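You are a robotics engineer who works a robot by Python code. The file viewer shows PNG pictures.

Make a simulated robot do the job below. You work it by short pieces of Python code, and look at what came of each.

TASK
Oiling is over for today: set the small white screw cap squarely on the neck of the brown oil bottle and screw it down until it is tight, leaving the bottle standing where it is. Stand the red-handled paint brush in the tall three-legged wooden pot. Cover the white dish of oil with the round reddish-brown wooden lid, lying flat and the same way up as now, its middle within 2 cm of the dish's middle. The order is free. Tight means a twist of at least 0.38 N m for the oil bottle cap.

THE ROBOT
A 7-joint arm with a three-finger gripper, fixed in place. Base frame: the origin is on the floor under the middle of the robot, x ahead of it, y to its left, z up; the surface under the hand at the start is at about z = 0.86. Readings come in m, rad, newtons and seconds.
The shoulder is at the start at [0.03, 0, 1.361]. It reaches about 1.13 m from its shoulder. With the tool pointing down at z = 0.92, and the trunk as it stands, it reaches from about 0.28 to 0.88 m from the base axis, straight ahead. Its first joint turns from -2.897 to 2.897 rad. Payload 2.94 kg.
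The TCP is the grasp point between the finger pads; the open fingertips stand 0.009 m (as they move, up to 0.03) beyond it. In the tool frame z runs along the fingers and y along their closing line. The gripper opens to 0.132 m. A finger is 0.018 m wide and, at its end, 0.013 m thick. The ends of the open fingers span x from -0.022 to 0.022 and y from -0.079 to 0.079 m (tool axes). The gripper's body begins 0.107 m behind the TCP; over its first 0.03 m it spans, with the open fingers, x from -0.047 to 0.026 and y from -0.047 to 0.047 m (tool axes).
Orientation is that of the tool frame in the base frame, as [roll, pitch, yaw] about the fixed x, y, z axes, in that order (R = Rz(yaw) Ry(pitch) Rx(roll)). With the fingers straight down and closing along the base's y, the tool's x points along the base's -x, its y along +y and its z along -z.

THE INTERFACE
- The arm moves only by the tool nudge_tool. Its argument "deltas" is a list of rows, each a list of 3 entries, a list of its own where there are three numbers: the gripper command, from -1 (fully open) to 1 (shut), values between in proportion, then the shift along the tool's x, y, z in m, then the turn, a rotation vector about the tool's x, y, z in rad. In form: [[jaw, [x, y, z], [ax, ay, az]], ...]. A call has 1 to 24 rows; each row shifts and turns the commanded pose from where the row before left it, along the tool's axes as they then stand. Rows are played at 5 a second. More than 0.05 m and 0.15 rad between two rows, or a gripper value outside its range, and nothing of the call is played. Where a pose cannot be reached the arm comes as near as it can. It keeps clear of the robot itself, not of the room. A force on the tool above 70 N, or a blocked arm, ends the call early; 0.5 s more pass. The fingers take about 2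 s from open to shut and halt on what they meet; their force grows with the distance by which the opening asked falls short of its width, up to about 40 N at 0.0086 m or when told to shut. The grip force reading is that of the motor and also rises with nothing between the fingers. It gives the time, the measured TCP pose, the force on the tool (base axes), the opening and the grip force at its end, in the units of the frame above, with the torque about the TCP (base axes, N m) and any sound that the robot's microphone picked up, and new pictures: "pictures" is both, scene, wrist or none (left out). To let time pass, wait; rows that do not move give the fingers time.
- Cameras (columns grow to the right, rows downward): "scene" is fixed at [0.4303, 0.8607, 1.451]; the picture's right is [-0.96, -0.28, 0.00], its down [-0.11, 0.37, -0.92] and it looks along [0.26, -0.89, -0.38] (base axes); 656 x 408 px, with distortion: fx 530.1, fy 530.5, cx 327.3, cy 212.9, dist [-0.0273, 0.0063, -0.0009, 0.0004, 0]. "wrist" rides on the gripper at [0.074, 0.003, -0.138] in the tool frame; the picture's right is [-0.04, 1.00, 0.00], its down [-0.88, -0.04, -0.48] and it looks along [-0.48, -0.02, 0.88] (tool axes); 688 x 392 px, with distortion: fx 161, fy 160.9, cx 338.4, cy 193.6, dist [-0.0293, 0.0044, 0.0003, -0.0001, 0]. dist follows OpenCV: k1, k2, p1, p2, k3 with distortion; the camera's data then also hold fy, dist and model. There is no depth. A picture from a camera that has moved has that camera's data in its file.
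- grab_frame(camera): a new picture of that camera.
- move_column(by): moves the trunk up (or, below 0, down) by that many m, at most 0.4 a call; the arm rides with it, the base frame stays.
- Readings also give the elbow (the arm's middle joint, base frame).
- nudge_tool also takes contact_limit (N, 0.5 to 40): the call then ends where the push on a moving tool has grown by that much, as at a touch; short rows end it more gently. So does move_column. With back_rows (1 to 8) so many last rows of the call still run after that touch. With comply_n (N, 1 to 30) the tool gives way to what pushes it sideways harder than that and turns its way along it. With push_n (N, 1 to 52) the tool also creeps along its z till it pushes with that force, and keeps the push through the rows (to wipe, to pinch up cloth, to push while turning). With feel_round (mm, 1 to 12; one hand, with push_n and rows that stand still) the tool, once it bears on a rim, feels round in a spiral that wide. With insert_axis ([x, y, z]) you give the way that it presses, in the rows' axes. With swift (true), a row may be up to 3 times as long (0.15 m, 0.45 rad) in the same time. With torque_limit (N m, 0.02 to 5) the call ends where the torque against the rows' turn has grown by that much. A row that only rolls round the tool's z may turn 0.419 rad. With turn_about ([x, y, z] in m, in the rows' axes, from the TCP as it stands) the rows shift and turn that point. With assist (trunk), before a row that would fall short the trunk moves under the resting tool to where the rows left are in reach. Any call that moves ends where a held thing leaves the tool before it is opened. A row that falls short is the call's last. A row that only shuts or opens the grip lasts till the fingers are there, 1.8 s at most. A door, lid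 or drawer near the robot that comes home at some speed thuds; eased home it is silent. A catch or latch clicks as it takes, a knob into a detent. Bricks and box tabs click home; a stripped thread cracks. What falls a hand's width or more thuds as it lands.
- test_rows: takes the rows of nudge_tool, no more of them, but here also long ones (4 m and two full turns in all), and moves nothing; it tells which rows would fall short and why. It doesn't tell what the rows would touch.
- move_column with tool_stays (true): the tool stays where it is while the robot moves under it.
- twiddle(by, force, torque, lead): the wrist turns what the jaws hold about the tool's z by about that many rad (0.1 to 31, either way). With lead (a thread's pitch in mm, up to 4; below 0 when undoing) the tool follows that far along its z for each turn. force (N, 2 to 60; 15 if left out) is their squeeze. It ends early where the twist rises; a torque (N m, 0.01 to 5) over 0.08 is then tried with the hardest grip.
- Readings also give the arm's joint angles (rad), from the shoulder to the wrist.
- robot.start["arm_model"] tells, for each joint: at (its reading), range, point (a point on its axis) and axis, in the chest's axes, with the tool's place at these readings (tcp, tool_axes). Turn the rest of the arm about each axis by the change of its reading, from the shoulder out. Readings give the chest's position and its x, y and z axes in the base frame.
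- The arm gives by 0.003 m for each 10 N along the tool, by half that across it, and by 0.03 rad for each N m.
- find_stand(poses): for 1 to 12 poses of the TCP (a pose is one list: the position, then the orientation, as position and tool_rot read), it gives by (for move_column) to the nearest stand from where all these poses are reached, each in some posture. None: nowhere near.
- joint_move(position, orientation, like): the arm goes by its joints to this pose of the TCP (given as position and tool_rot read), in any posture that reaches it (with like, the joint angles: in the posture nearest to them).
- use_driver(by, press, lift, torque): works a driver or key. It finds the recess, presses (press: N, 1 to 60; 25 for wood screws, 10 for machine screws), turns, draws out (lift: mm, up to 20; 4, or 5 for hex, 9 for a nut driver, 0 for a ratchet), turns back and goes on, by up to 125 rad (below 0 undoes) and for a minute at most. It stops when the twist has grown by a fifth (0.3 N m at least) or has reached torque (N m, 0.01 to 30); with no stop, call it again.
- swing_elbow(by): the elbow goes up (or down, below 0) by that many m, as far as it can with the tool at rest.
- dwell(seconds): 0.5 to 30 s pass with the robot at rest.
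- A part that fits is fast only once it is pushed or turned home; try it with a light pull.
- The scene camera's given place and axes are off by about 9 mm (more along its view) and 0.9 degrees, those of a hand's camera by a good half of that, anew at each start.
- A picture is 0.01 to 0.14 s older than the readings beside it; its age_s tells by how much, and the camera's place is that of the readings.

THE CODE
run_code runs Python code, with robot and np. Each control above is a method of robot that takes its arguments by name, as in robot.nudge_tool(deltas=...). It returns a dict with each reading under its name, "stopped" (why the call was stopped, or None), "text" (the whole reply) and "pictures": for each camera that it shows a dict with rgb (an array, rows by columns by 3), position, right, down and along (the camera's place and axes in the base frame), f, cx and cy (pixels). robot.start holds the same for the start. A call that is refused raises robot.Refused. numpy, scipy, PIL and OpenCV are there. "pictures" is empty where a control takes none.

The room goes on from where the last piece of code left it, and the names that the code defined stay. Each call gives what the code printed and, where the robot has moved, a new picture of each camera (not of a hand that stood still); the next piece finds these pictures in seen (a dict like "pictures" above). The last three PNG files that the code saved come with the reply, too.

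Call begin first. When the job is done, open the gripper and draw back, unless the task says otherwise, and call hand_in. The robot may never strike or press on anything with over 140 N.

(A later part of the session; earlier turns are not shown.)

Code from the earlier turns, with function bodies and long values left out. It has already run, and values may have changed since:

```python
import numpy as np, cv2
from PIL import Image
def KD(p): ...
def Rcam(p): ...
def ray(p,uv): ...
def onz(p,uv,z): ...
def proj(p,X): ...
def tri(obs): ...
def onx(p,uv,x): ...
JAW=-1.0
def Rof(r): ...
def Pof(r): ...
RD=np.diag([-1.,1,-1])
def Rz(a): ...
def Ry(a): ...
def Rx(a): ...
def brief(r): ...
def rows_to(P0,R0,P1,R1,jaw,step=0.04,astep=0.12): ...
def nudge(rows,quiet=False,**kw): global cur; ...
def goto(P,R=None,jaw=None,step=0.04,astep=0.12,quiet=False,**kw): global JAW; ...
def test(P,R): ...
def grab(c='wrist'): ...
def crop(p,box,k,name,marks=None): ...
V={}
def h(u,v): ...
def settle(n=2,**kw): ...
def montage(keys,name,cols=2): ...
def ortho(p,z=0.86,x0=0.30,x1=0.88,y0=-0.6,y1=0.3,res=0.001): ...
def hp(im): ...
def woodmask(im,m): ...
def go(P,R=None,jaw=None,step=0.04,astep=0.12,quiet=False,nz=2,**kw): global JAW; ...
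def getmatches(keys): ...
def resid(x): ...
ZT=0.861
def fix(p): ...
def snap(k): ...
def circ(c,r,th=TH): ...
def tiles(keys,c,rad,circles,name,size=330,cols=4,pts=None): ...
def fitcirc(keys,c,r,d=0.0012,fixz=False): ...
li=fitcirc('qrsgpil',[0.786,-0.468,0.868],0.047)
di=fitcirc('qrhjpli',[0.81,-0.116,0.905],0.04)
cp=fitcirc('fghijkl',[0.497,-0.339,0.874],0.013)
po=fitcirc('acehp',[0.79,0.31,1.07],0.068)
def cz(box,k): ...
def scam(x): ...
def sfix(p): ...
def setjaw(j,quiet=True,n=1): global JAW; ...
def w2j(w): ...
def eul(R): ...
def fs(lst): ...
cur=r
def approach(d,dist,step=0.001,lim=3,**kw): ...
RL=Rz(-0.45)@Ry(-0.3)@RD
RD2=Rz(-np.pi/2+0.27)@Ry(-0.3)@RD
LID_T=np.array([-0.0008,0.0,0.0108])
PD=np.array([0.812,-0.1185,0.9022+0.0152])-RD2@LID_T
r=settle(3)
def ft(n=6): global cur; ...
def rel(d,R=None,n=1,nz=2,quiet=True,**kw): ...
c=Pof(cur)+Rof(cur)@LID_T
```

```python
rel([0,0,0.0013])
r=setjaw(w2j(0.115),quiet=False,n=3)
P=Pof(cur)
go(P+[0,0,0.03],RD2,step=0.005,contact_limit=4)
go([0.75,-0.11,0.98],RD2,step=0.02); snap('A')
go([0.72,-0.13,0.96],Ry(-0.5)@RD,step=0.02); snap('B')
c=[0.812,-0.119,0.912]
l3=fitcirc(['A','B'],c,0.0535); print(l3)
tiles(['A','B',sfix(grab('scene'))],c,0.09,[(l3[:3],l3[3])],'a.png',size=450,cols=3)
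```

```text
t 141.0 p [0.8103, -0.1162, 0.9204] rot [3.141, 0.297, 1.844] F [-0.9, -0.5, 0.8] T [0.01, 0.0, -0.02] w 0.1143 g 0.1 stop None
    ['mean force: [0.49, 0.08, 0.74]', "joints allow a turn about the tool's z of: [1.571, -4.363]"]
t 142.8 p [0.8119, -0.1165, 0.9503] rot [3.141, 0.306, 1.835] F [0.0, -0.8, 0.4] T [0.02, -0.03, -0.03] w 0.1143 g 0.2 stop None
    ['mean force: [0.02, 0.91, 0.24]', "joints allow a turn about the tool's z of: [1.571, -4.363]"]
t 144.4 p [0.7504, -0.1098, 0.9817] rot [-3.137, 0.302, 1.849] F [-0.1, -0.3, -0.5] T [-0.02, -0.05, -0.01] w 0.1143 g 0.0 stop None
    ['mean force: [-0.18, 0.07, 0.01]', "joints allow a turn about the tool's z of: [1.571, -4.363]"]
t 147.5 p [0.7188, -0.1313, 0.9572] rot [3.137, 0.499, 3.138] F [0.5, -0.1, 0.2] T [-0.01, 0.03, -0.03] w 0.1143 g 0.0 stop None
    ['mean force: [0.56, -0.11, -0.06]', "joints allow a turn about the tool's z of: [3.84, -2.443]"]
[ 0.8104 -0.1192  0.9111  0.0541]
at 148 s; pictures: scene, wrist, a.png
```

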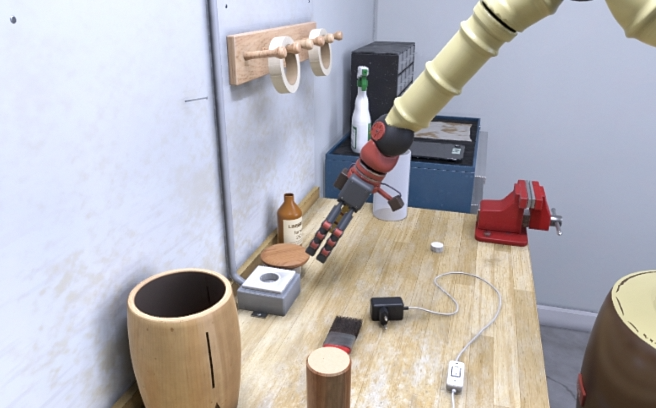

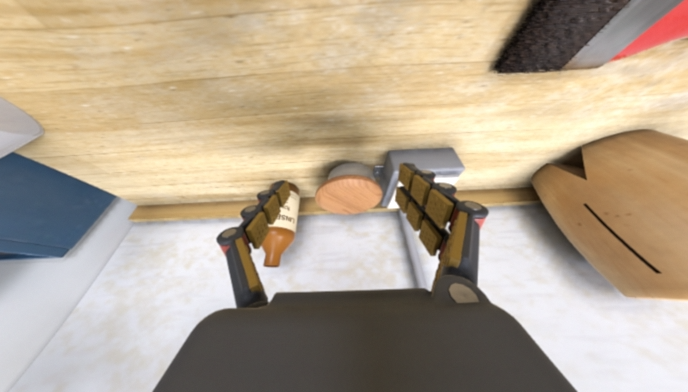

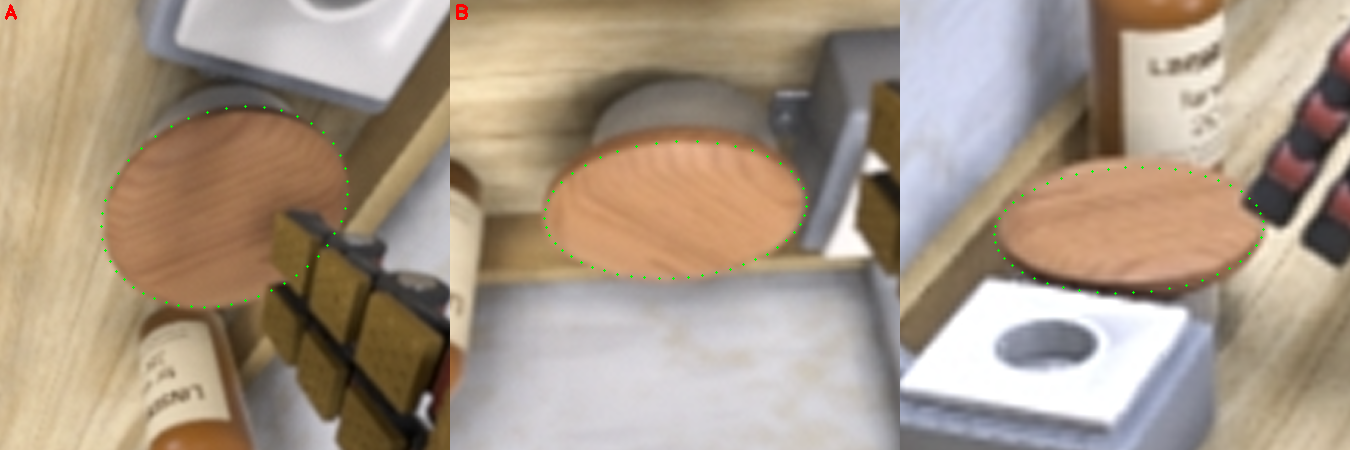

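```python
go([0.64,-0.05,1.08],Rz(-0.5)@RD,jaw=w2j(0.07),quiet=True); snap('C')
test([0.78,0.20,1.13],Rz(-np.pi/2)@RD)
go([0.68,0.10,1.13],Rz(-np.pi/2)@RD); snap('D')
go([0.775,0.19,1.13],Rz(-np.pi/2)@RD); snap('E')
go([0.775,0.24,1.13],Rz(-np.pi/2)@RD); snap('F')
montage('CDEF','m.png')
```

```text
every row is in reach
t 151.9 p [0.6836, 0.1002, 1.1302] rot [3.138, 0.004, 1.568] F [0.6, 0.1, 0.3] T [-0.01, -0.01, 0.02] w 0.0699 g 0.1 stop None
    ['mean force: [-0.22, 0.05, 0.24]', "joints allow a turn about the tool's z of: [1.222, -4.712]"]
t 154.3 p [0.7735, 0.1892, 1.1319] rot [-3.138, -0.001, 1.571] F [0.4, 0.9, 0.6] T [0.01, 0.02, 0.01] w 0.0705 g 0.1 stop None
    ['mean force: [-0.02, 0.16, 0.04]', "joints allow a turn about the tool's z of: [1.047, -4.712]"]
t 155.4 p [0.7761, 0.2397, 1.128] rot [-3.138, -0.001, 1.571] F [0.3, -0.5, -0.3] T [0.01, 0.04, 0.02] w 0.0705 g 0.1 stop None
    ['mean force: [0.1, 0.24, -0.55]', "joints allow a turn about the tool's z of: [1.047, -4.887]"]
at 155 s; pictures: scene, wrist, m.png
```

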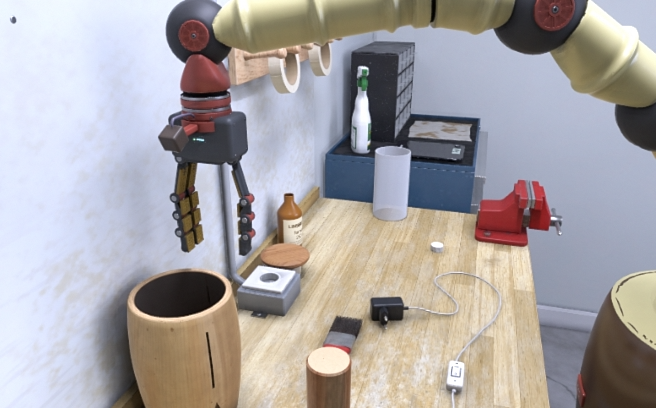

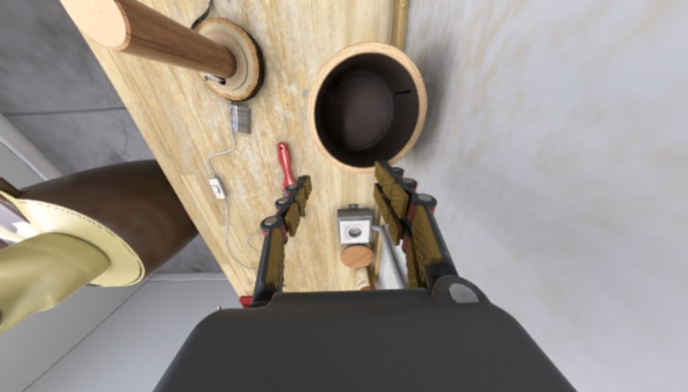

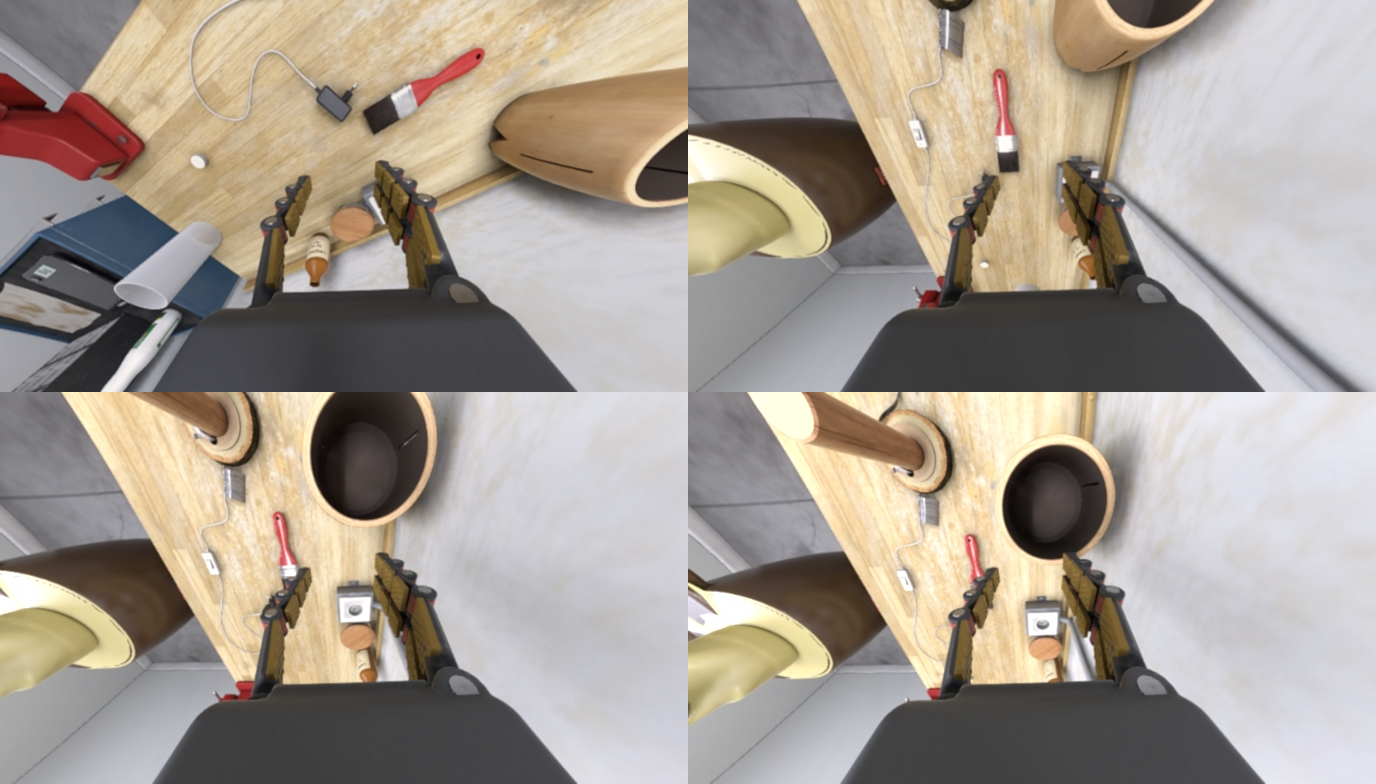

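```python
po=fitcirc('EFach',po[:3],po[3]); print('pot',po)
for k in 'EF':
    V[k+'b']=dict(V[k]); V[k+'b']['rgb']=(255*np.clip(V[k]['rgb']/110.,0,1)**0.8).astype(np.uint8)
res=[]
for z in (0.88,0.90,0.92,0.94):
    f=fitcirc(['Eb','Fb'],[po[0],po[1],z],0.06); print(z,f); res.append(f)
tiles(['Eb','Fb'],po[:3],0.075,[(res[1][:3],res[1][3])],'a.png',size=650,cols=2)
ims=[]
for k in ['C','D','l','b']:
    im,_=ortho(V[k],z=0.875,x0=0.55,x1=0.70,y0=-0.05,y1=0.27,res=0.0005)
    for y in np.arange(-0.04,0.27,0.02):
        j=int((y+0.05)/0.0005); cv2.line(im,(j,0),(j,8),(0,0,255),1); cv2.putText(im,'%d'%round(y*1000),(j-12,20),0,0.35,(0,0,255),1)
    for x in np.arange(0.56,0.70,0.02):
        i=int((x-0.55)/0.0005); cv2.line(im,(0,i),(8,i),(0,0,255),1); cv2.putText(im,'%d'%round(x*1000),(10,i+4),0,0.35,(0,0,255),1)
    ims.append(im[:300,:640])
Image.fromarray(np.vstack([np.hstack(ims[:2]),np.hstack(ims[2:])])).save('b.png')
```

```text
pot [0.8041 0.2994 1.0612 0.061 ]
0.88 [0.8035 0.3008 0.8764 0.0598]
0.9 [0.8069 0.2998 0.9209 0.0597]
0.92 [0.8069 0.2998 0.9208 0.0597]
0.94 [0.8069 0.2998 0.9208 0.0597]
at 155 s; pictures: a.png, b.png
```

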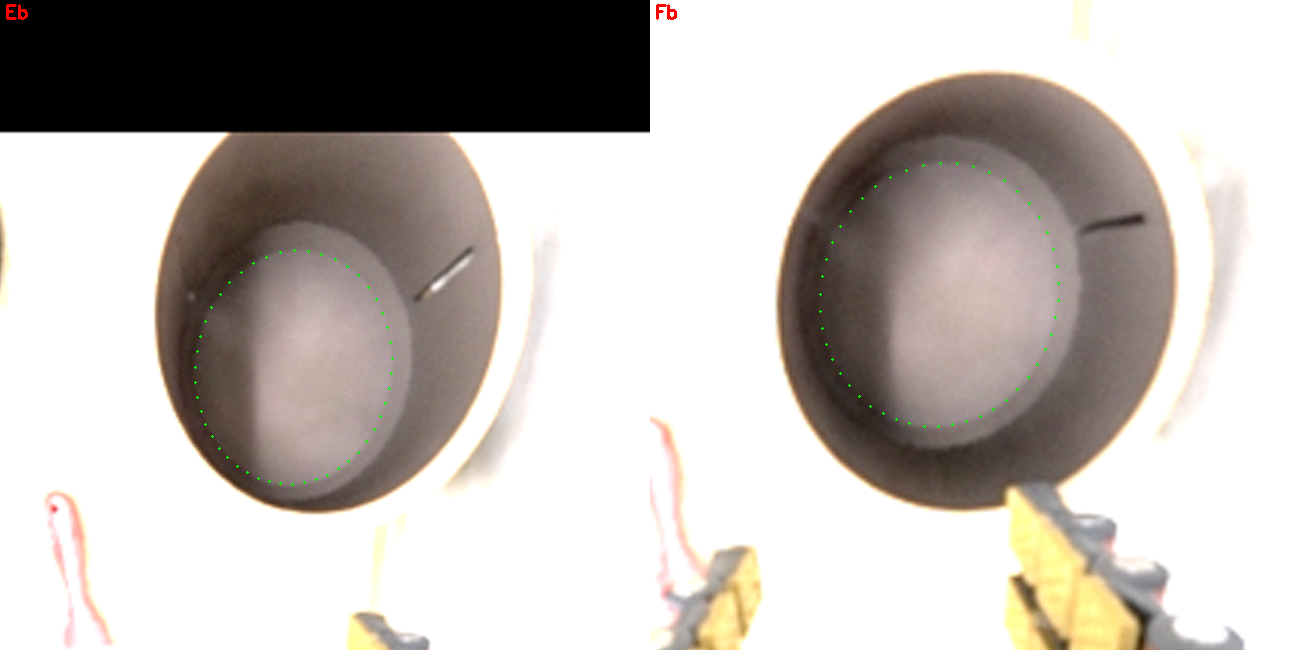

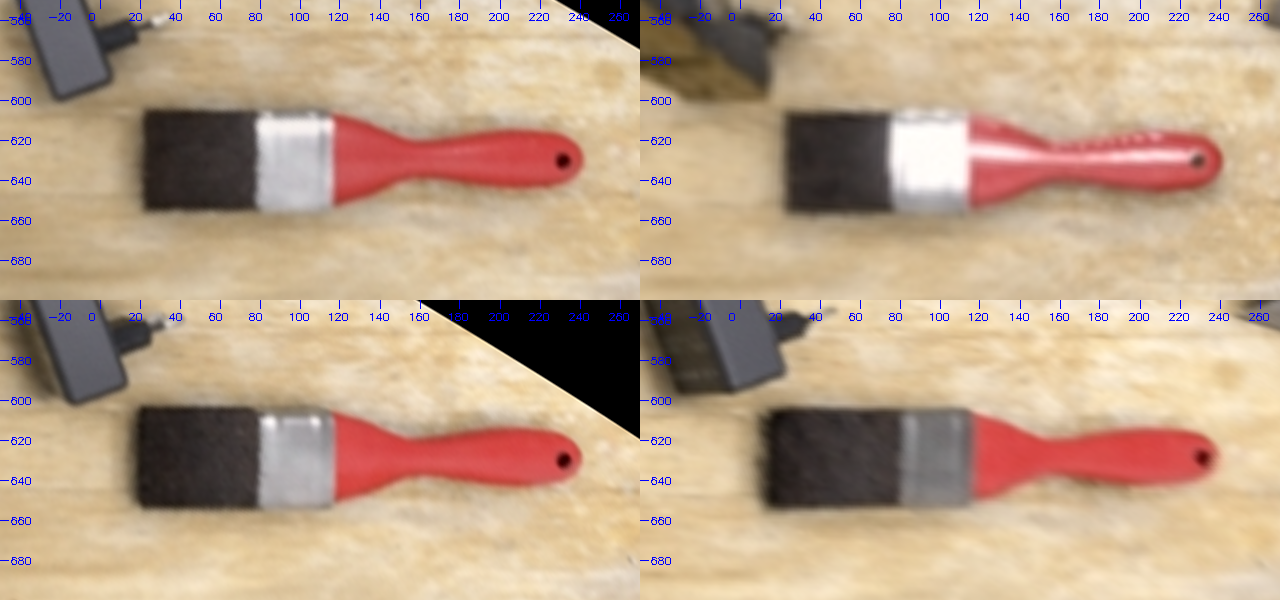

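```python
RB=Rz(-np.pi/2)@Ry(0.3)@RD
PB=np.array([0.630,0.088,0.8678])-RB@[0,0,0.029]; print(PB)
go([0.68,0.10,1.13],Rz(-np.pi/2)@RD,quiet=True)
test(PB,RB)
go(PB+[0,0,0.05],RB,jaw=w2j(0.072)); snap('G')
pts=np.array([[0.605,0.078,0.872],[0.655,0.078,0.872],[0.605,0.116,0.872],[0.655,0.116,0.872],[0.63,0.241,0.872],[0.63,0.023,0.872]])
tiles(['G'],[0.63,0.12,0.87],0.13,[],'a.png',size=800,cols=1,pts=pts)
```

```text
[0.63   0.0794 0.8955]
every row is in reach
t 159.6 p [0.6302, 0.0804, 0.9443] rot [-3.139, -0.303, 1.575] F [0.2, -0.2, 0.0] T [0.02, -0.01, 0.03] w 0.0719 g 0.0 stop None
    ['mean force: [0.36, -0.03, -0.24]', "joints allow a turn about the tool's z of: [1.745, -4.189]"]
at 160 s; pictures: scene, wrist, a.png
```

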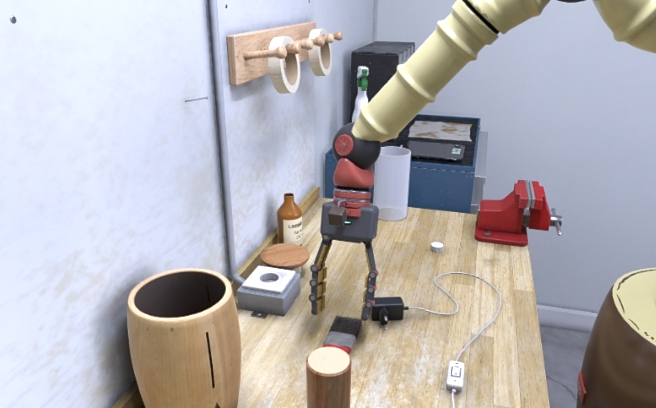

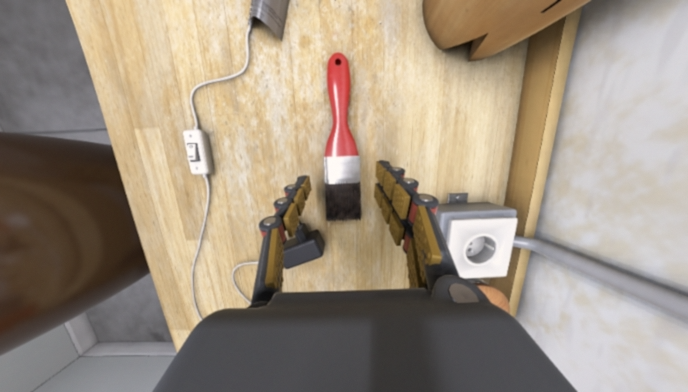

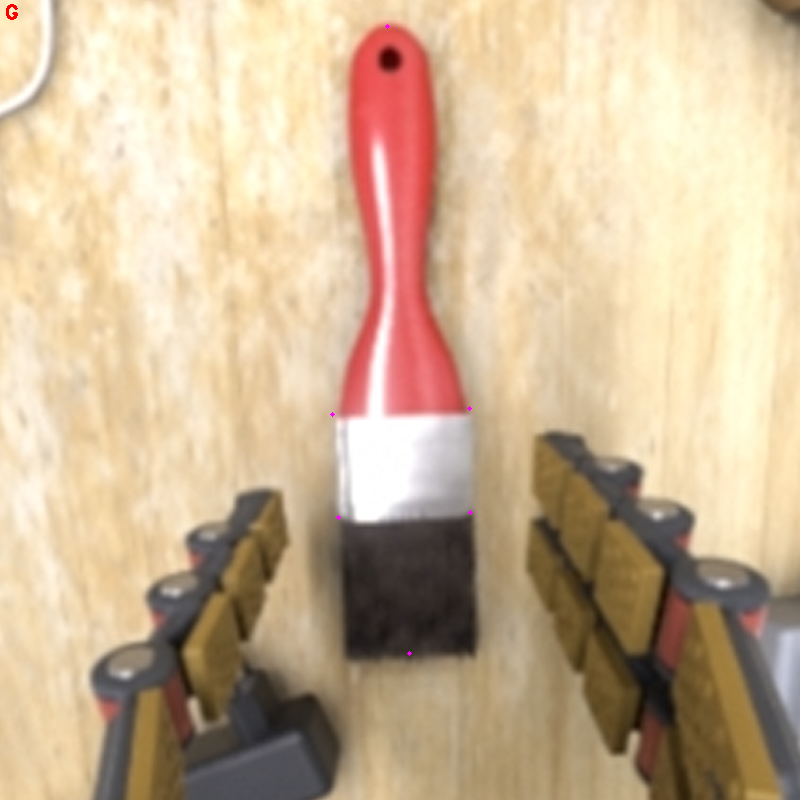

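```python
PB=PB+[0.001,-0.001,0]
go(PB+[0,0,0.006],RB,step=0.01,contact_limit=5)
go(PB,RB,step=0.002,contact_limit=4)
setjaw(w2j(0.057),quiet=False,n=2)
setjaw(w2j(0.044),quiet=False,n=3); snap('H')
Pg,Rg=Pof(cur),Rof(cur)
BR_T=(pts+[0.001,-0.001,-0.002]-Pg)@Rg; print(BR_T)
go(Pg+[0,0,0.02],RB,step=0.005)
go(Pg+[0,0,0.08],RB,step=0.02); snap('I')
q=Pof(cur)+BR_T@Rof(cur).T
tiles(['I',sfix(grab('scene'))],q.mean(0),0.15,[],'a.png',size=650,cols=2,pts=q)
```

```text
t 161.8 p [0.632, 0.0792, 0.9034] rot [-3.139, -0.301, 1.567] F [-0.2, 0.0, 0.1] T [0.0, -0.03, -0.06] w 0.0719 g 0.0 stop None
    ['mean force: [-0.3, 0.24, -0.14]', "joints allow a turn about the tool's z of: [1.745, -4.189]"]
t 163.2 p [0.6302, 0.0767, 0.8968] rot [3.136, -0.302, 1.57] F [0.1, 0.4, -0.1] T [0.0, -0.02, 0.01] w 0.0719 g 0.1 stop None
    ['mean force: [-0.25, 0.13, 0.26]', "joints allow a turn about the tool's z of: [1.745, -4.189]"]
t 164.4 p [0.6305, 0.0794, 0.8957] rot [3.137, -0.3, 1.57] F [0.7, -0.2, -0.2] T [0.01, -0.02, -0.01] w 0.0569 g 0.1 stop None
    ['mean force: [0.14, 0.24, 0.05]', "joints allow a turn about the tool's z of: [1.745, -4.189]"]
t 166.2 p [0.6304, 0.0791, 0.8953] rot [3.141, -0.301, 1.568] F [-0.2, -0.6, 0.5] T [0.01, 0.0, 0.01] w 0.0508 g 23.1 stop None
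    ['mean force: [0.05, 0.16, 0.18]', "joints allow a turn about the tool's z of: [1.745, -4.189]"]
[[-0.0096 -0.0244  0.0235]
 [-0.0094  0.0256  0.0236]
 [ 0.0267 -0.0245  0.0348]
 [ 0.0269  0.0255  0.0348]
 [ 0.1462  0.0001  0.0719]
 [-0.062   0.0008  0.0072]]
t 167.6 p [0.631, 0.0773, 0.9149] rot [3.141, -0.299, 1.568] F [-1.0, -0.1, -0.9] T [-0.02, 0.04, 0.0] w 0.0508 g 23.3 stop None
    ['mean force: [-0.08, 0.01, -0.77]', "joints allow a turn about the tool's z of: [1.745, -4.189]"]
t 169.1 p [0.629, 0.0801, 0.9775] rot [3.14, -0.296, 1.577] F [-1.1, 0.5, -0.6] T [-0.04, 0.0, -0.03] w 0.0508 g 23.1 stop None
    ['mean force: [-0.17, 0.15, -0.5]', "joints allow a turn about the tool's z of: [1.745, -4.189]"]
at 169 s; pictures: scene, wrist, a.png
```

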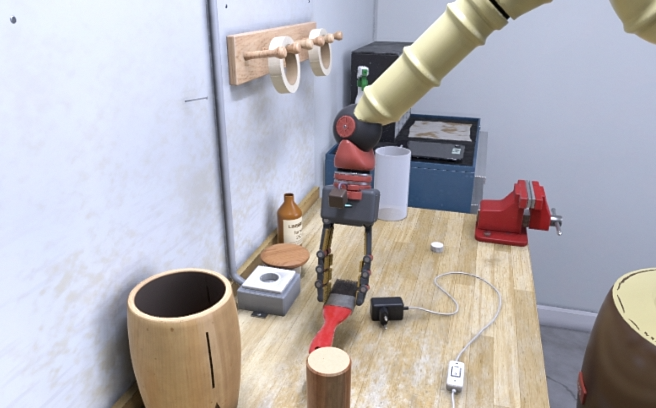

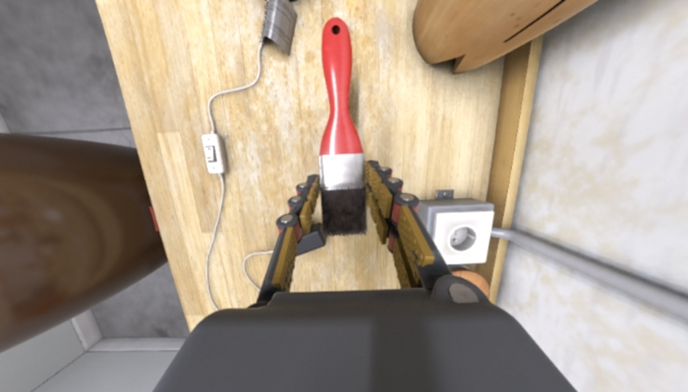

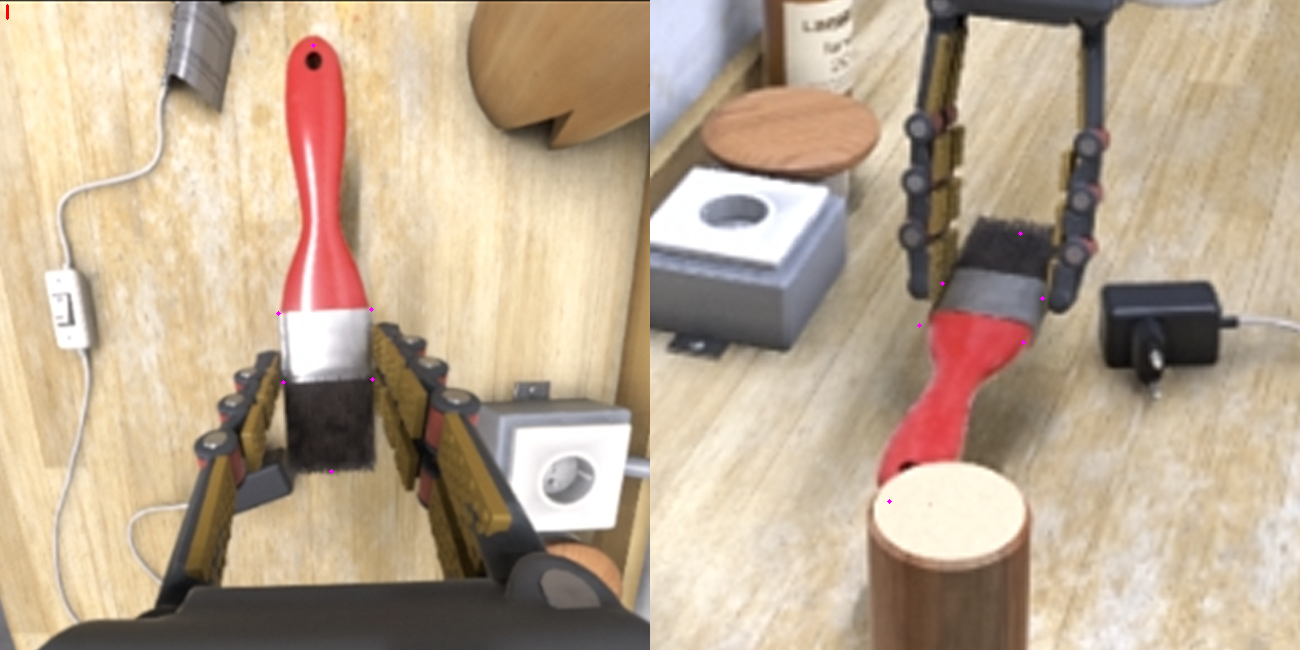

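```python
GC=np.array([0.0,0.0005,0.0265]); FOOT=np.array([0.1475,0.0,0.070])
go([0.62,0.08,1.15],Rz(-np.pi/2)@RD,step=0.03,astep=0.08)
go([0.62,0.12,1.22],Rz(0.2)@RD,step=0.03,astep=0.1); print(cur['joint angles'])
RP=Rz(0.36)@Ry(-1.10)@RD
test([0.68,0.20,1.27],Rz(0.29)@Ry(-1.10)@RD)
go([0.68,0.20,1.27],Rz(0.29)@Ry(-1.10)@RD,step=0.03,astep=0.08); print(cur['joint angles'],cur['elbow']); snap('J')
q=Pof(cur)+BR_T@Rof(cur).T
tiles(['J',sfix(grab('scene'))],q.mean(0),0.13,[],'a.png',size=650,cols=2,pts=q)
```

```text
t 170.9 p [0.6195, 0.079, 1.1478] rot [-3.138, -0.002, 1.567] F [0.5, -0.3, -0.6] T [-0.02, -0.01, 0.02] w 0.0508 g 23.5 stop None
    ['mean force: [-0.33, -0.36, -0.23]', "joints allow a turn about the tool's z of: [1.222, -4.712]"]
t 175.1 p [0.62, 0.1204, 1.2218] rot [3.141, 0.001, -2.944] F [0.1, -0.3, -1.2] T [0.0, -0.03, 0.0] w 0.0508 g 23.0 stop None
    ['mean force: [0.28, 0.37, -0.71]', "joints allow a turn about the tool's z of: [2.967, -2.967]"]
[-0.199, 0.291, 0.096, 1.473, 0.0, 1.276, 0.002]
every row is in reach
t 178.5 p [0.6792, 0.1992, 1.2684] rot [-3.14, 1.103, -2.841] F [0.1, -0.6, -0.8] T [0.01, 0.0, -0.01] w 0.0508 g 23.2 stop None
    ['mean force: [0.14, -0.2, -0.51]', "joints allow a turn about the tool's z of: [2.967, -2.967]"]
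[-0.297, -0.089, 0.337, 1.946, -0.016, -0.159, 0.016] [0.1017, 0.0245, 1.6005]
at 179 s; pictures: scene, wrist, a.png
```

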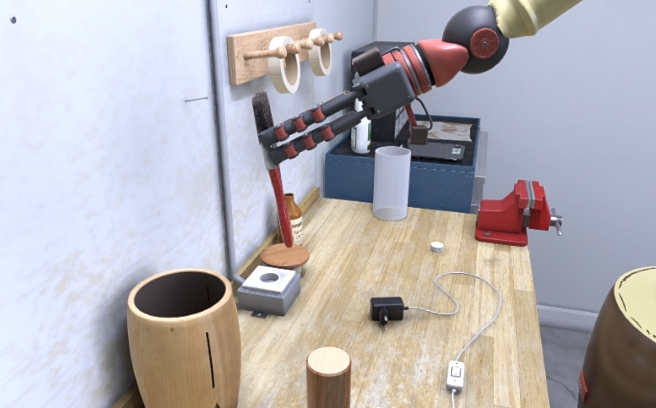

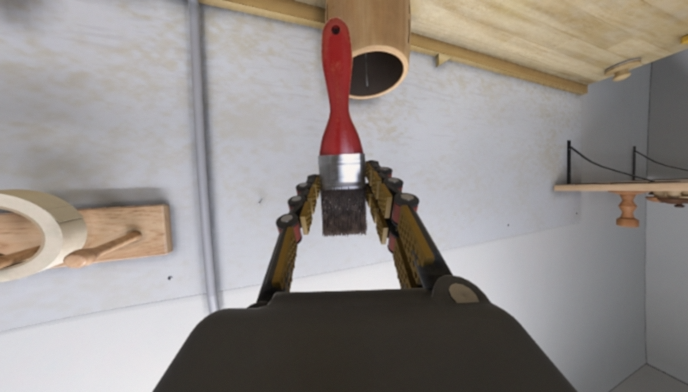

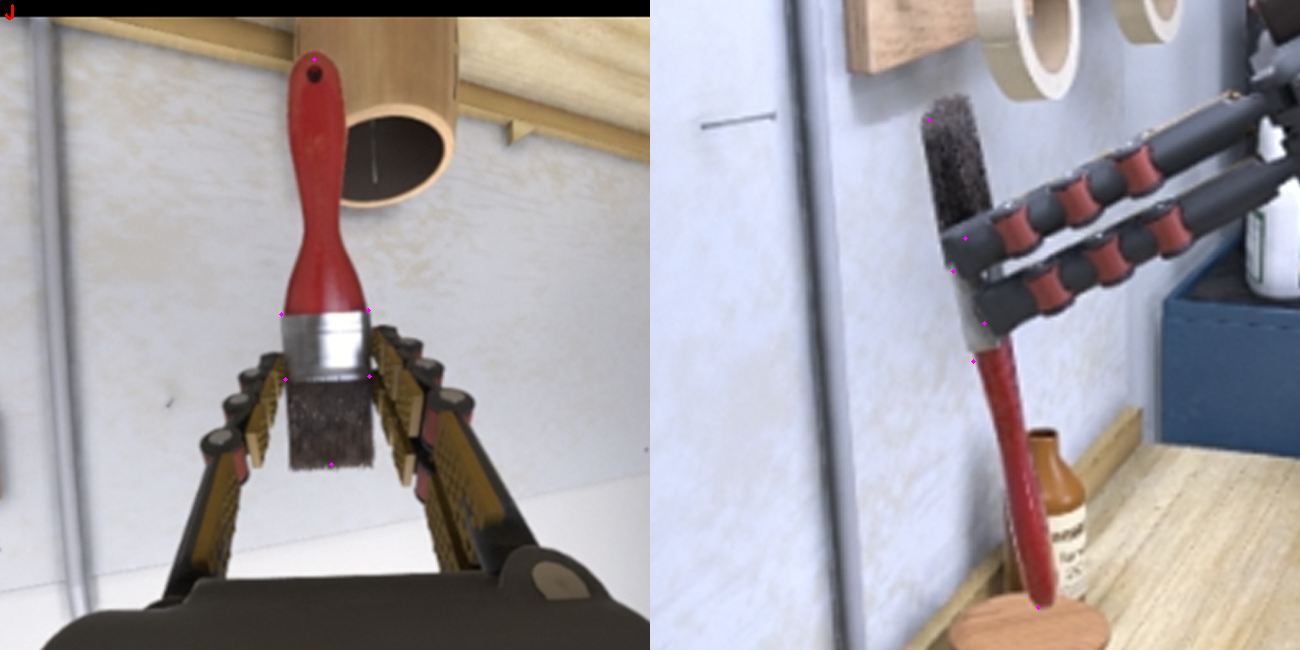

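```python
u=np.array([np.cos(0.36),np.sin(0.36),0]); pc=np.array([0.8045,0.2995,0])
def tcp_for_foot(z,off=-0.012): return pc+u*off+[0,0,z]-RP@FOOT
print(tcp_for_foot(1.09),tcp_for_foot(0.91),tcp_for_foot(0.91)+RP@GC)
test(tcp_for_foot(1.09),RP);test(tcp_for_foot(0.90),RP)
go(tcp_for_foot(1.09),RP,step=0.025); snap('K'); s1=sfix(grab('scene'))
go(tcp_for_foot(0.96),RP,step=0.01,contact_limit=3); snap('L'); s2=sfix(grab('scene'))
tiles(['K',s1,'L',s2],po[:3],0.11,[(po[:3],po[3])],'a.png',size=500,cols=2)
print(cur['joint angles'],cur['elbow'])
```

```text
[0.7975 0.2969 1.2532] [0.7975 0.2969 1.0732] [0.8194 0.3057 1.0612]
every row is in reach
every row is in reach
t 181.4 p [0.7988, 0.2968, 1.2539] rot [-3.133, 1.099, -2.782] F [0.3, 0.2, -1.0] T [0.02, 0.01, 0.0] w 0.0508 g 24.0 stop None
    ['mean force: [0.39, 0.18, -0.58]', "joints allow a turn about the tool's z of: [5.76, -2.967]"]
t 187.9 p [0.797, 0.2975, 1.1219] rot [3.131, 1.095, -2.788] F [0.3, 0.7, -0.5] T [-0.01, 0.0, 0.01] w 0.0508 g 23.3 stop None
    ['mean force: [-0.25, -0.16, -0.78]', "joints allow a turn about the tool's z of: [2.967, -2.967]"]
[-0.37, 0.33, 0.417, 1.606, 0.017, -0.312, -0.007] [0.2678, 0.0935, 1.5105]
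at 188 s; pictures: scene, wrist, a.png
```

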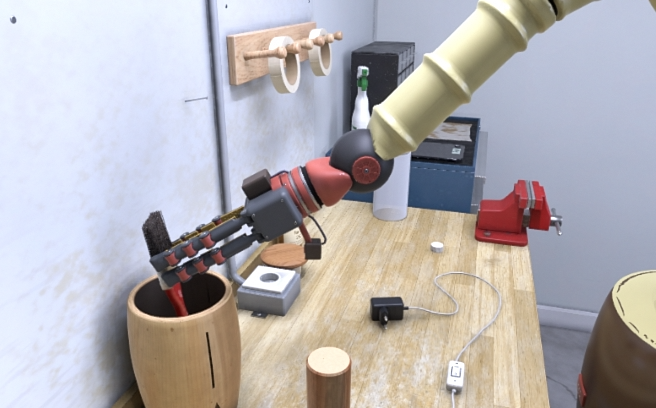

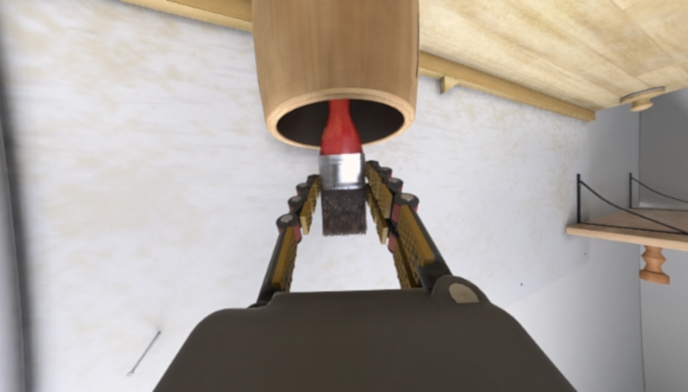

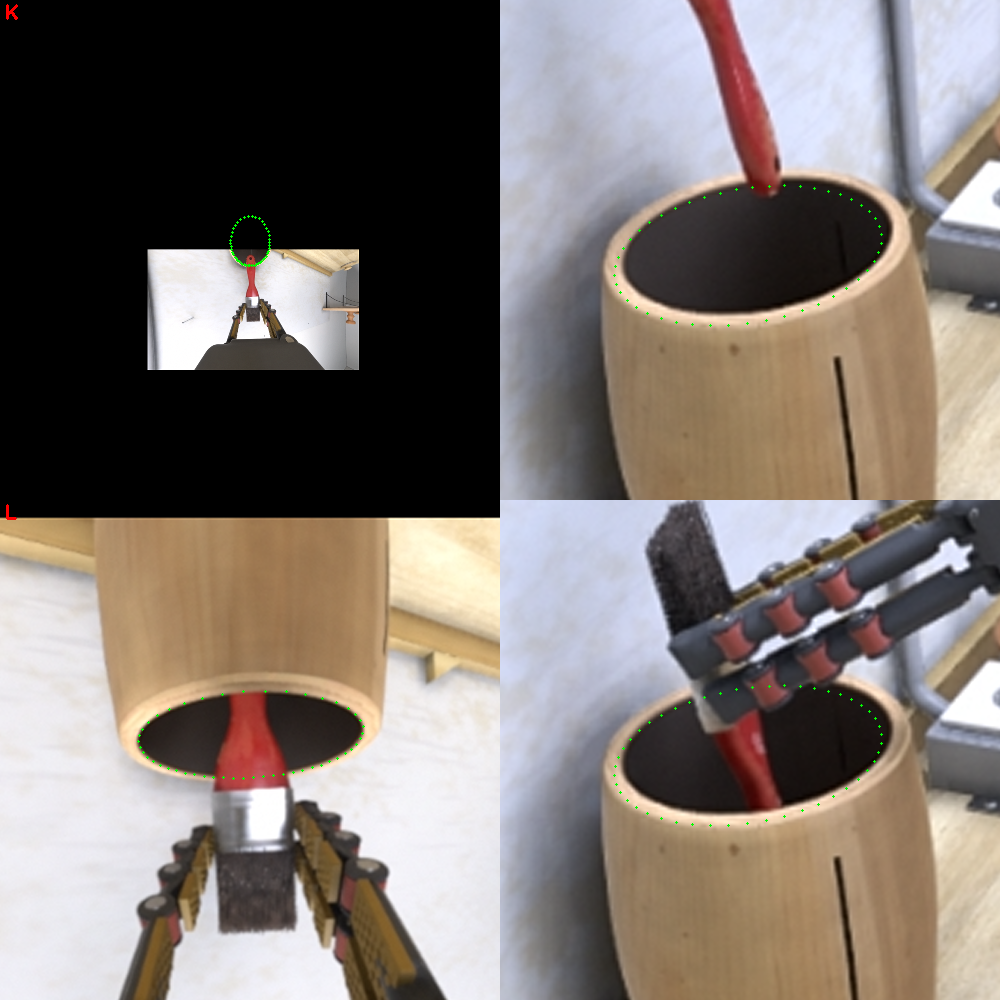

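```python
r=approach([0,0,-1],0.060,0.0015,2)
settle(3); ft(3); print('foot',Pof(cur)+Rof(cur)@FOOT)
snap('M'); s2=sfix(grab('scene'))
tiles(['M',s2],po[:3],0.11,[],'a.png',size=650,cols=2)
```

```text
t 192.3 p [0.7978, 0.2978, 1.0975] rot [3.128, 1.098, -2.794] F [-0.2, 0.4, 0.5] T [0.07, -0.01, -0.01] w 0.0508 g 24.1 stop stopped in row 19: the force on the tool changed by as much as was asked; the commanded pose now lies on the row's line, as far along as the tool got
    ["joints allow a turn about the tool's z of: [2.967, -2.967]", "stopped in row 19: the force on the tool changed by as much as was asked; the commanded pose now lies on the row's line, as far along as the tool got"]
p [0.7977, 0.2977, 1.0975] F [-0.06    0.17    0.5333] T [ 0.0333  0.0167 -0.0033]
foot [0.7925 0.2969 0.9343]
at 195 s; pictures: scene, wrist, a.png
```

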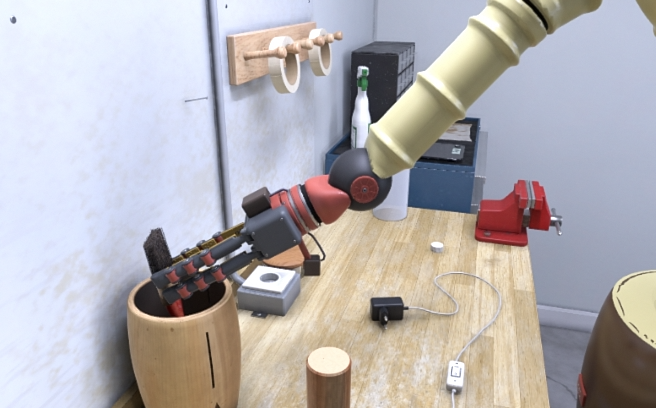

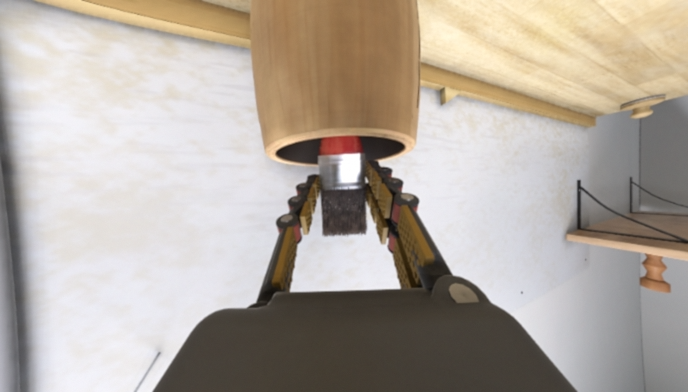

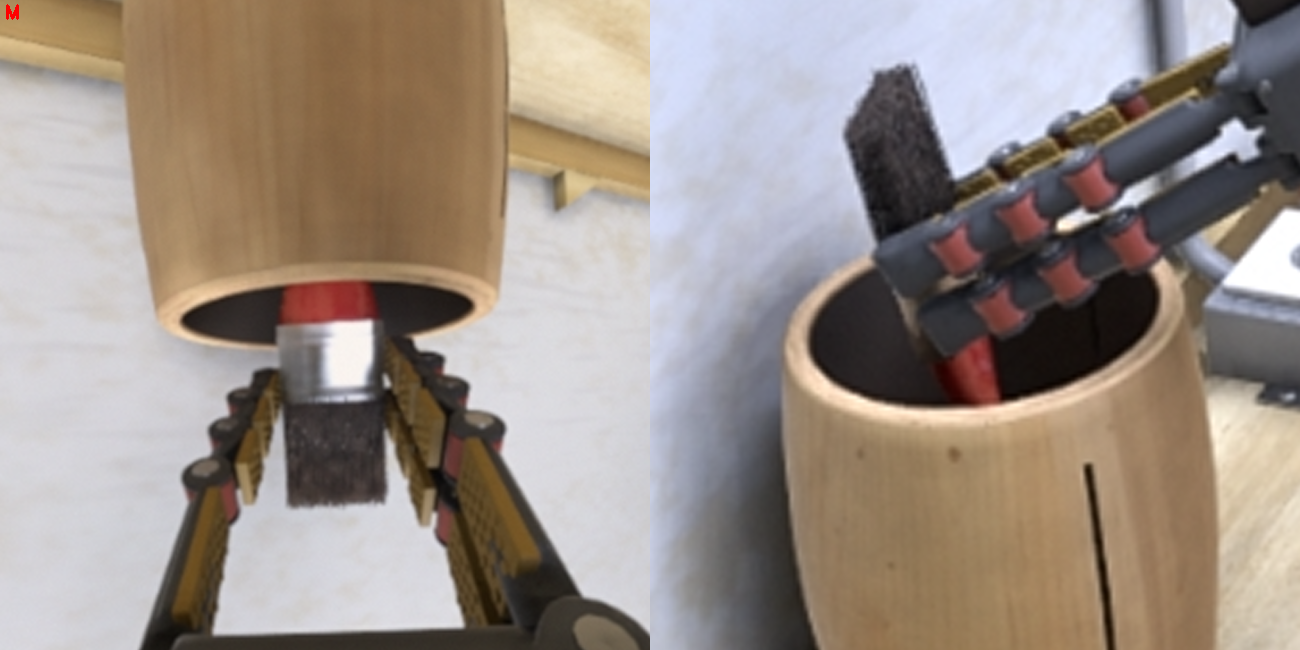

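```python
go(tcp_for_foot(0.941),RP,step=0.004,quiet=True)
go(tcp_for_foot(0.941,0.020),RP,step=0.003,contact_limit=2)
approach([0,0,-1],0.012,0.001,1.8); settle(2); print('foot',Pof(cur)+Rof(cur)@FOOT)
snap('M'); s2=sfix(grab('scene'))
tiles(['M',s2],po[:3],0.11,[],'a.png',size=650,cols=2)
```

```text
t 198.4 p [0.8275, 0.3073, 1.1053] rot [3.133, 1.101, -2.788] F [-0.8, 0.1, -0.7] T [0.02, 0.0, -0.01] w 0.0508 g 22.9 stop None
    ['mean force: [0.22, 0.0, -0.89]', "joints allow a turn about the tool's z of: [2.967, -2.967]"]
t 200.9 p [0.8294, 0.3075, 1.0978] rot [3.131, 1.102, -2.789] F [-0.8, 0.0, 0.4] T [0.06, -0.02, 0.04] w 0.0508 g 23.4 stop stopped in row 10: the force on the tool changed by as much as was asked; the commanded pose now lies on the row's line, as far along as the tool got
    ["joints allow a turn about the tool's z of: [2.967, -2.967]", "stopped in row 10: the force on the tool changed by as much as was asked; the commanded pose now lies on the row's line, as far along as the tool got"]
foot [0.8253 0.3067 0.9346]
at 201 s; pictures: scene, wrist, a.png
```

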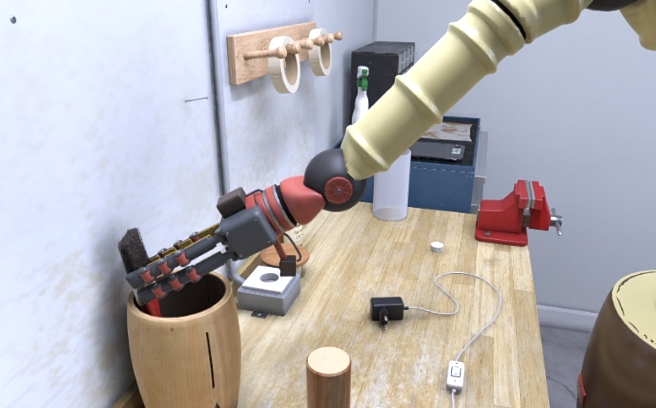

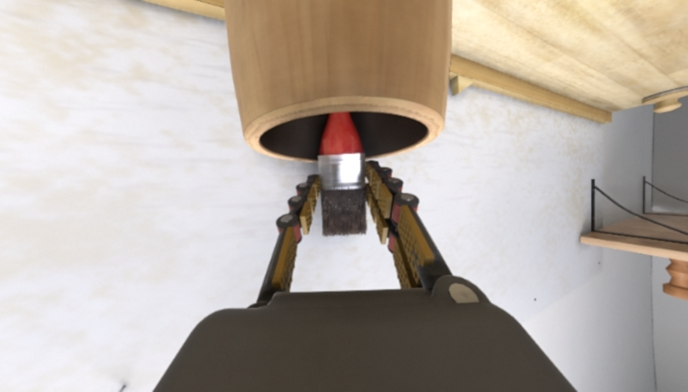

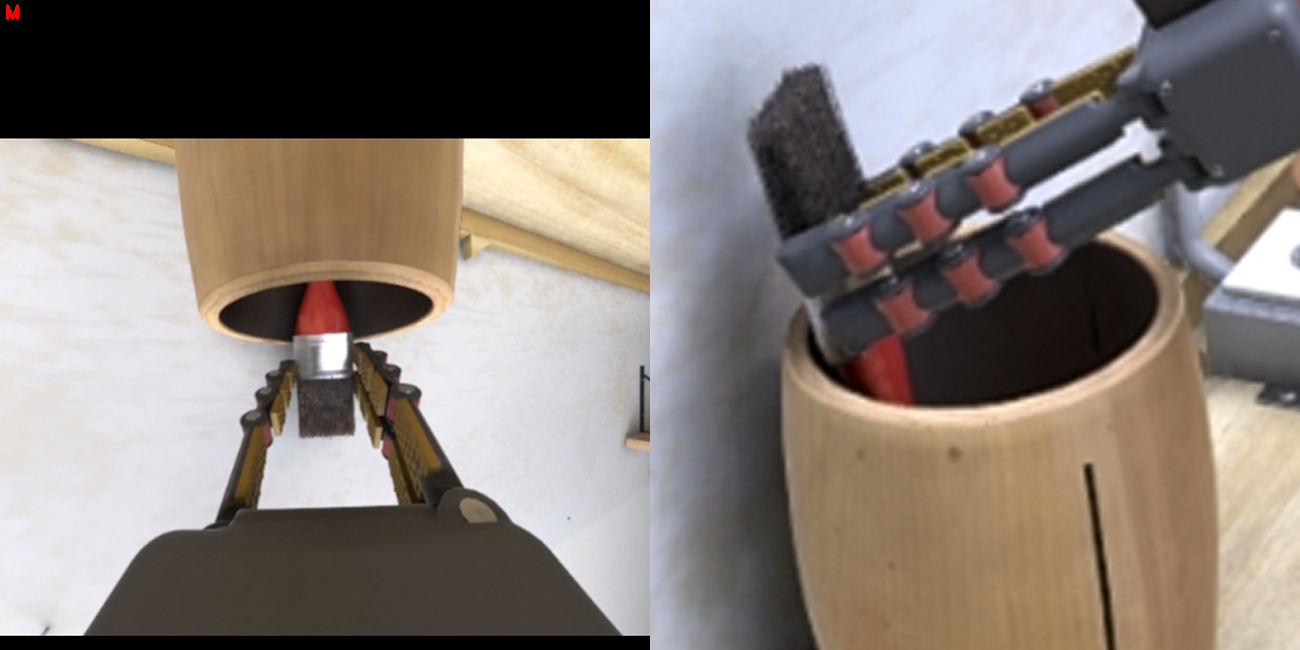

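```python
setjaw(w2j(0.058),quiet=False,n=3)
setjaw(w2j(0.075),quiet=False,n=2)
P=Pof(cur)
go(P-RP@[0,0,0.03]+[0,0,0.005],RP,step=0.005,contact_limit=3)
go(P-RP@[0,0,0.13]+[0,0,0.01],RP,step=0.025)
r=robot.dwell(seconds=2); cur=r
snap('N'); s2=sfix(grab('scene'))
tiles(['N',s2],po[:3]+[0.02,0,0.02],0.11,[],'a.png',size=650,cols=2)
```

```text
t 203.0 p [0.8291, 0.3072, 1.0977] rot [3.131, 1.102, -2.786] F [-0.6, -0.8, 0.1] T [-0.02, -0.03, 0.0] w 0.058 g 0.0 stop None
    ['mean force: [-0.04, 0.01, 0.08]', "joints allow a turn about the tool's z of: [2.967, -2.967]"]
t 204.2 p [0.8291, 0.3082, 1.0977] rot [3.133, 1.099, -2.789] F [0.1, -0.4, -0.6] T [0.0, 0.01, 0.0] w 0.0757 g 0.1 stop None
    ['mean force: [0.03, 0.07, -0.07]', "joints allow a turn about the tool's z of: [2.967, -2.967]"]
t 206.3 p [0.8035, 0.2986, 1.1152] rot [3.133, 1.099, -2.789] F [-0.1, 0.5, -0.2] T [0.01, 0.04, -0.01] w 0.0757 g 0.2 stop None
    ['mean force: [-0.07, 0.15, -0.17]', "joints allow a turn about the tool's z of: [2.967, -2.967]"]
t 208.0 p [0.722, 0.2679, 1.1662] rot [-3.127, 1.102, -2.77] F [-0.7, -0.9, 0.0] T [-0.03, 0.03, -0.02] w 0.0757 g 0.0 stop None
    ['mean force: [-0.19, 0.11, -0.2]', "joints allow a turn about the tool's z of: [2.967, -2.967]"]
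at 210 s; pictures: scene, wrist, a.png
```

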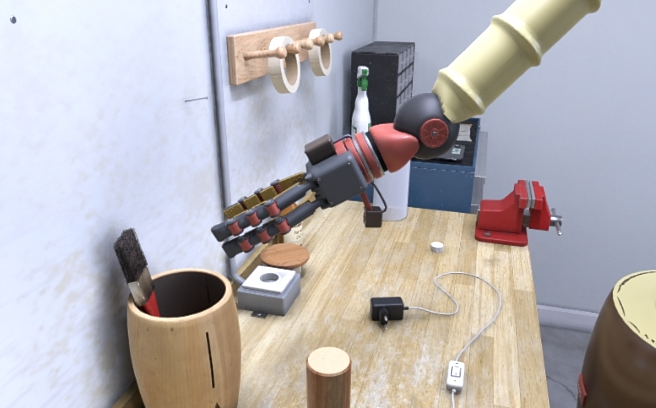

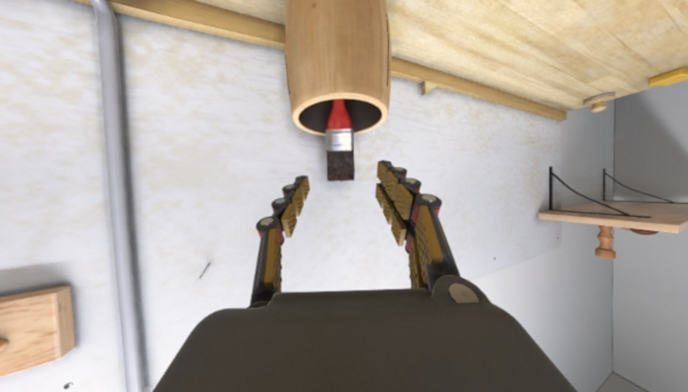

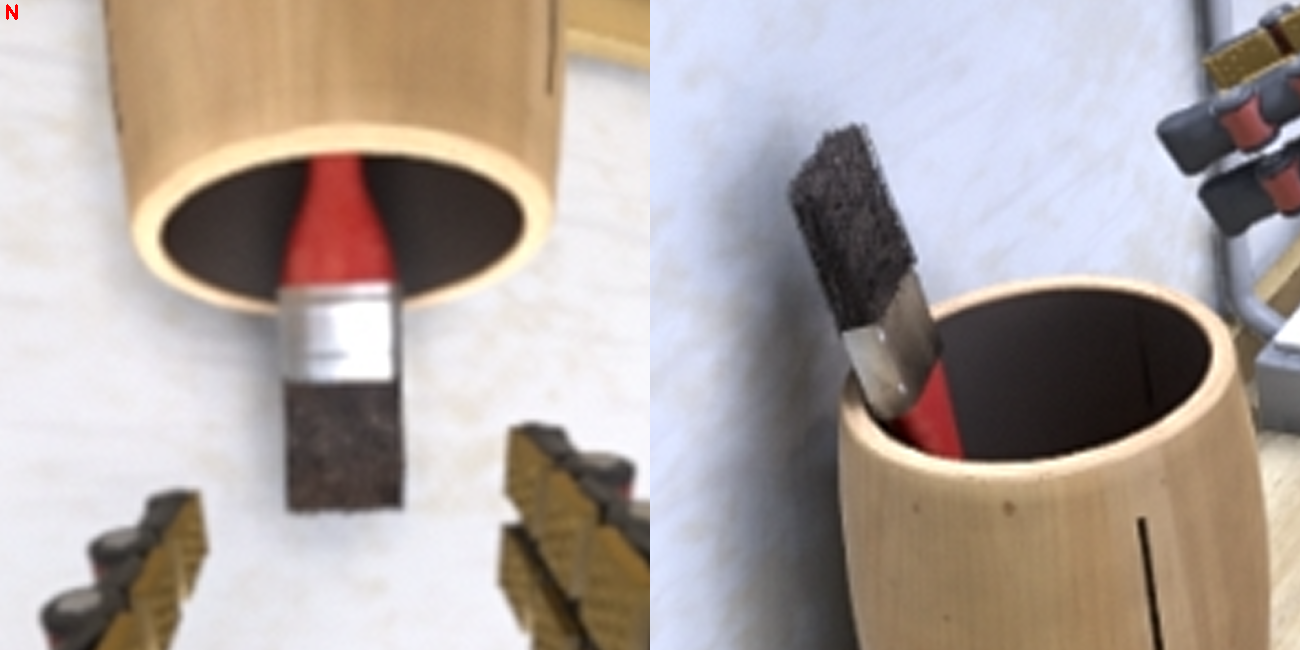

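```python
print('peg4',tri([(V['d'],h(779,459)),(V['e'],h(517,466))]))
print('peg tape2',tri([(V['d'],h(597,466)),(V['e'],h(354,472))]))
print('tape1 bottom',tri([(V['c'],h(750,520)),(V['e'],h(611,370))]))
print('tape1 front face',[onx(V['e'],h(*q),0.811) for q in [(555,428),(668,428),(611,370),(611,480)]])
print('vise',onz(V['a'],h(497,145),ZT+0.01),onz(V['a'],h(335,160),ZT+0.01))
TILT=0.37
def RT(psi,t=None): return Rz(psi)@Ry(-(TILT if t is None else t))@RD
go([0.62,0.12,1.15],Rz(0.19)@Ry(-0.6)@RD,jaw=w2j(0.05),quiet=True)
go([0.53,-0.25,1.02],RT(-0.4),quiet=True)
RC_=RT(-0.4)
go(np.array([cp[0],cp[1],0.872])-RC_@[0,0,0.026]+[0,0,0.03],RC_,step=0.03); snap('O')
c2=fitcirc(['O','t','u'],cp[:3],cp[3]); print(c2); c3=fitcirc(['O'],cp[:3],cp[3],fixz=True); print(c3)
tiles(['O'],cp[:3],0.04,[(cp[:3],cp[3]),([cp[0],cp[1],0.8605],cp[3])],'a.png',size=700,cols=1)
```

```text
peg4 (array([ 0.7984, -0.2791,  1.3386]), [0.0007, 0.0007])
peg tape2 (array([ 0.8024, -0.4436,  1.34  ]), [0.0013, 0.0013])
tape1 bottom (array([ 0.811 , -0.1919,  1.2525]), [0.0006, 0.0006])
tape1 front face [array([ 0.811 , -0.2479,  1.306 ]), array([ 0.811 , -0.1385,  1.31  ]), array([ 0.811 , -0.1919,  1.2519]), array([ 0.811 , -0.1946,  1.3572])]
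vise [ 0.4084 -0.4185  0.871 ] [ 0.4101 -0.5801  0.871 ]
t 218.6 p [0.49, -0.3352, 0.9237] rot [3.138, 0.369, 2.738] F [-0.1, -0.1, -0.4] T [0.02, 0.0, -0.04] w 0.0501 g 0.0 stop None
    ['mean force: [0.33, -0.41, -0.33]', "joints allow a turn about the tool's z of: [4.014, -2.443]"]
[ 0.5001 -0.3399  0.8753  0.015 ]
[ 0.5006 -0.3417  0.8773  0.0153]
at 219 s; pictures: scene, wrist, a.png
```

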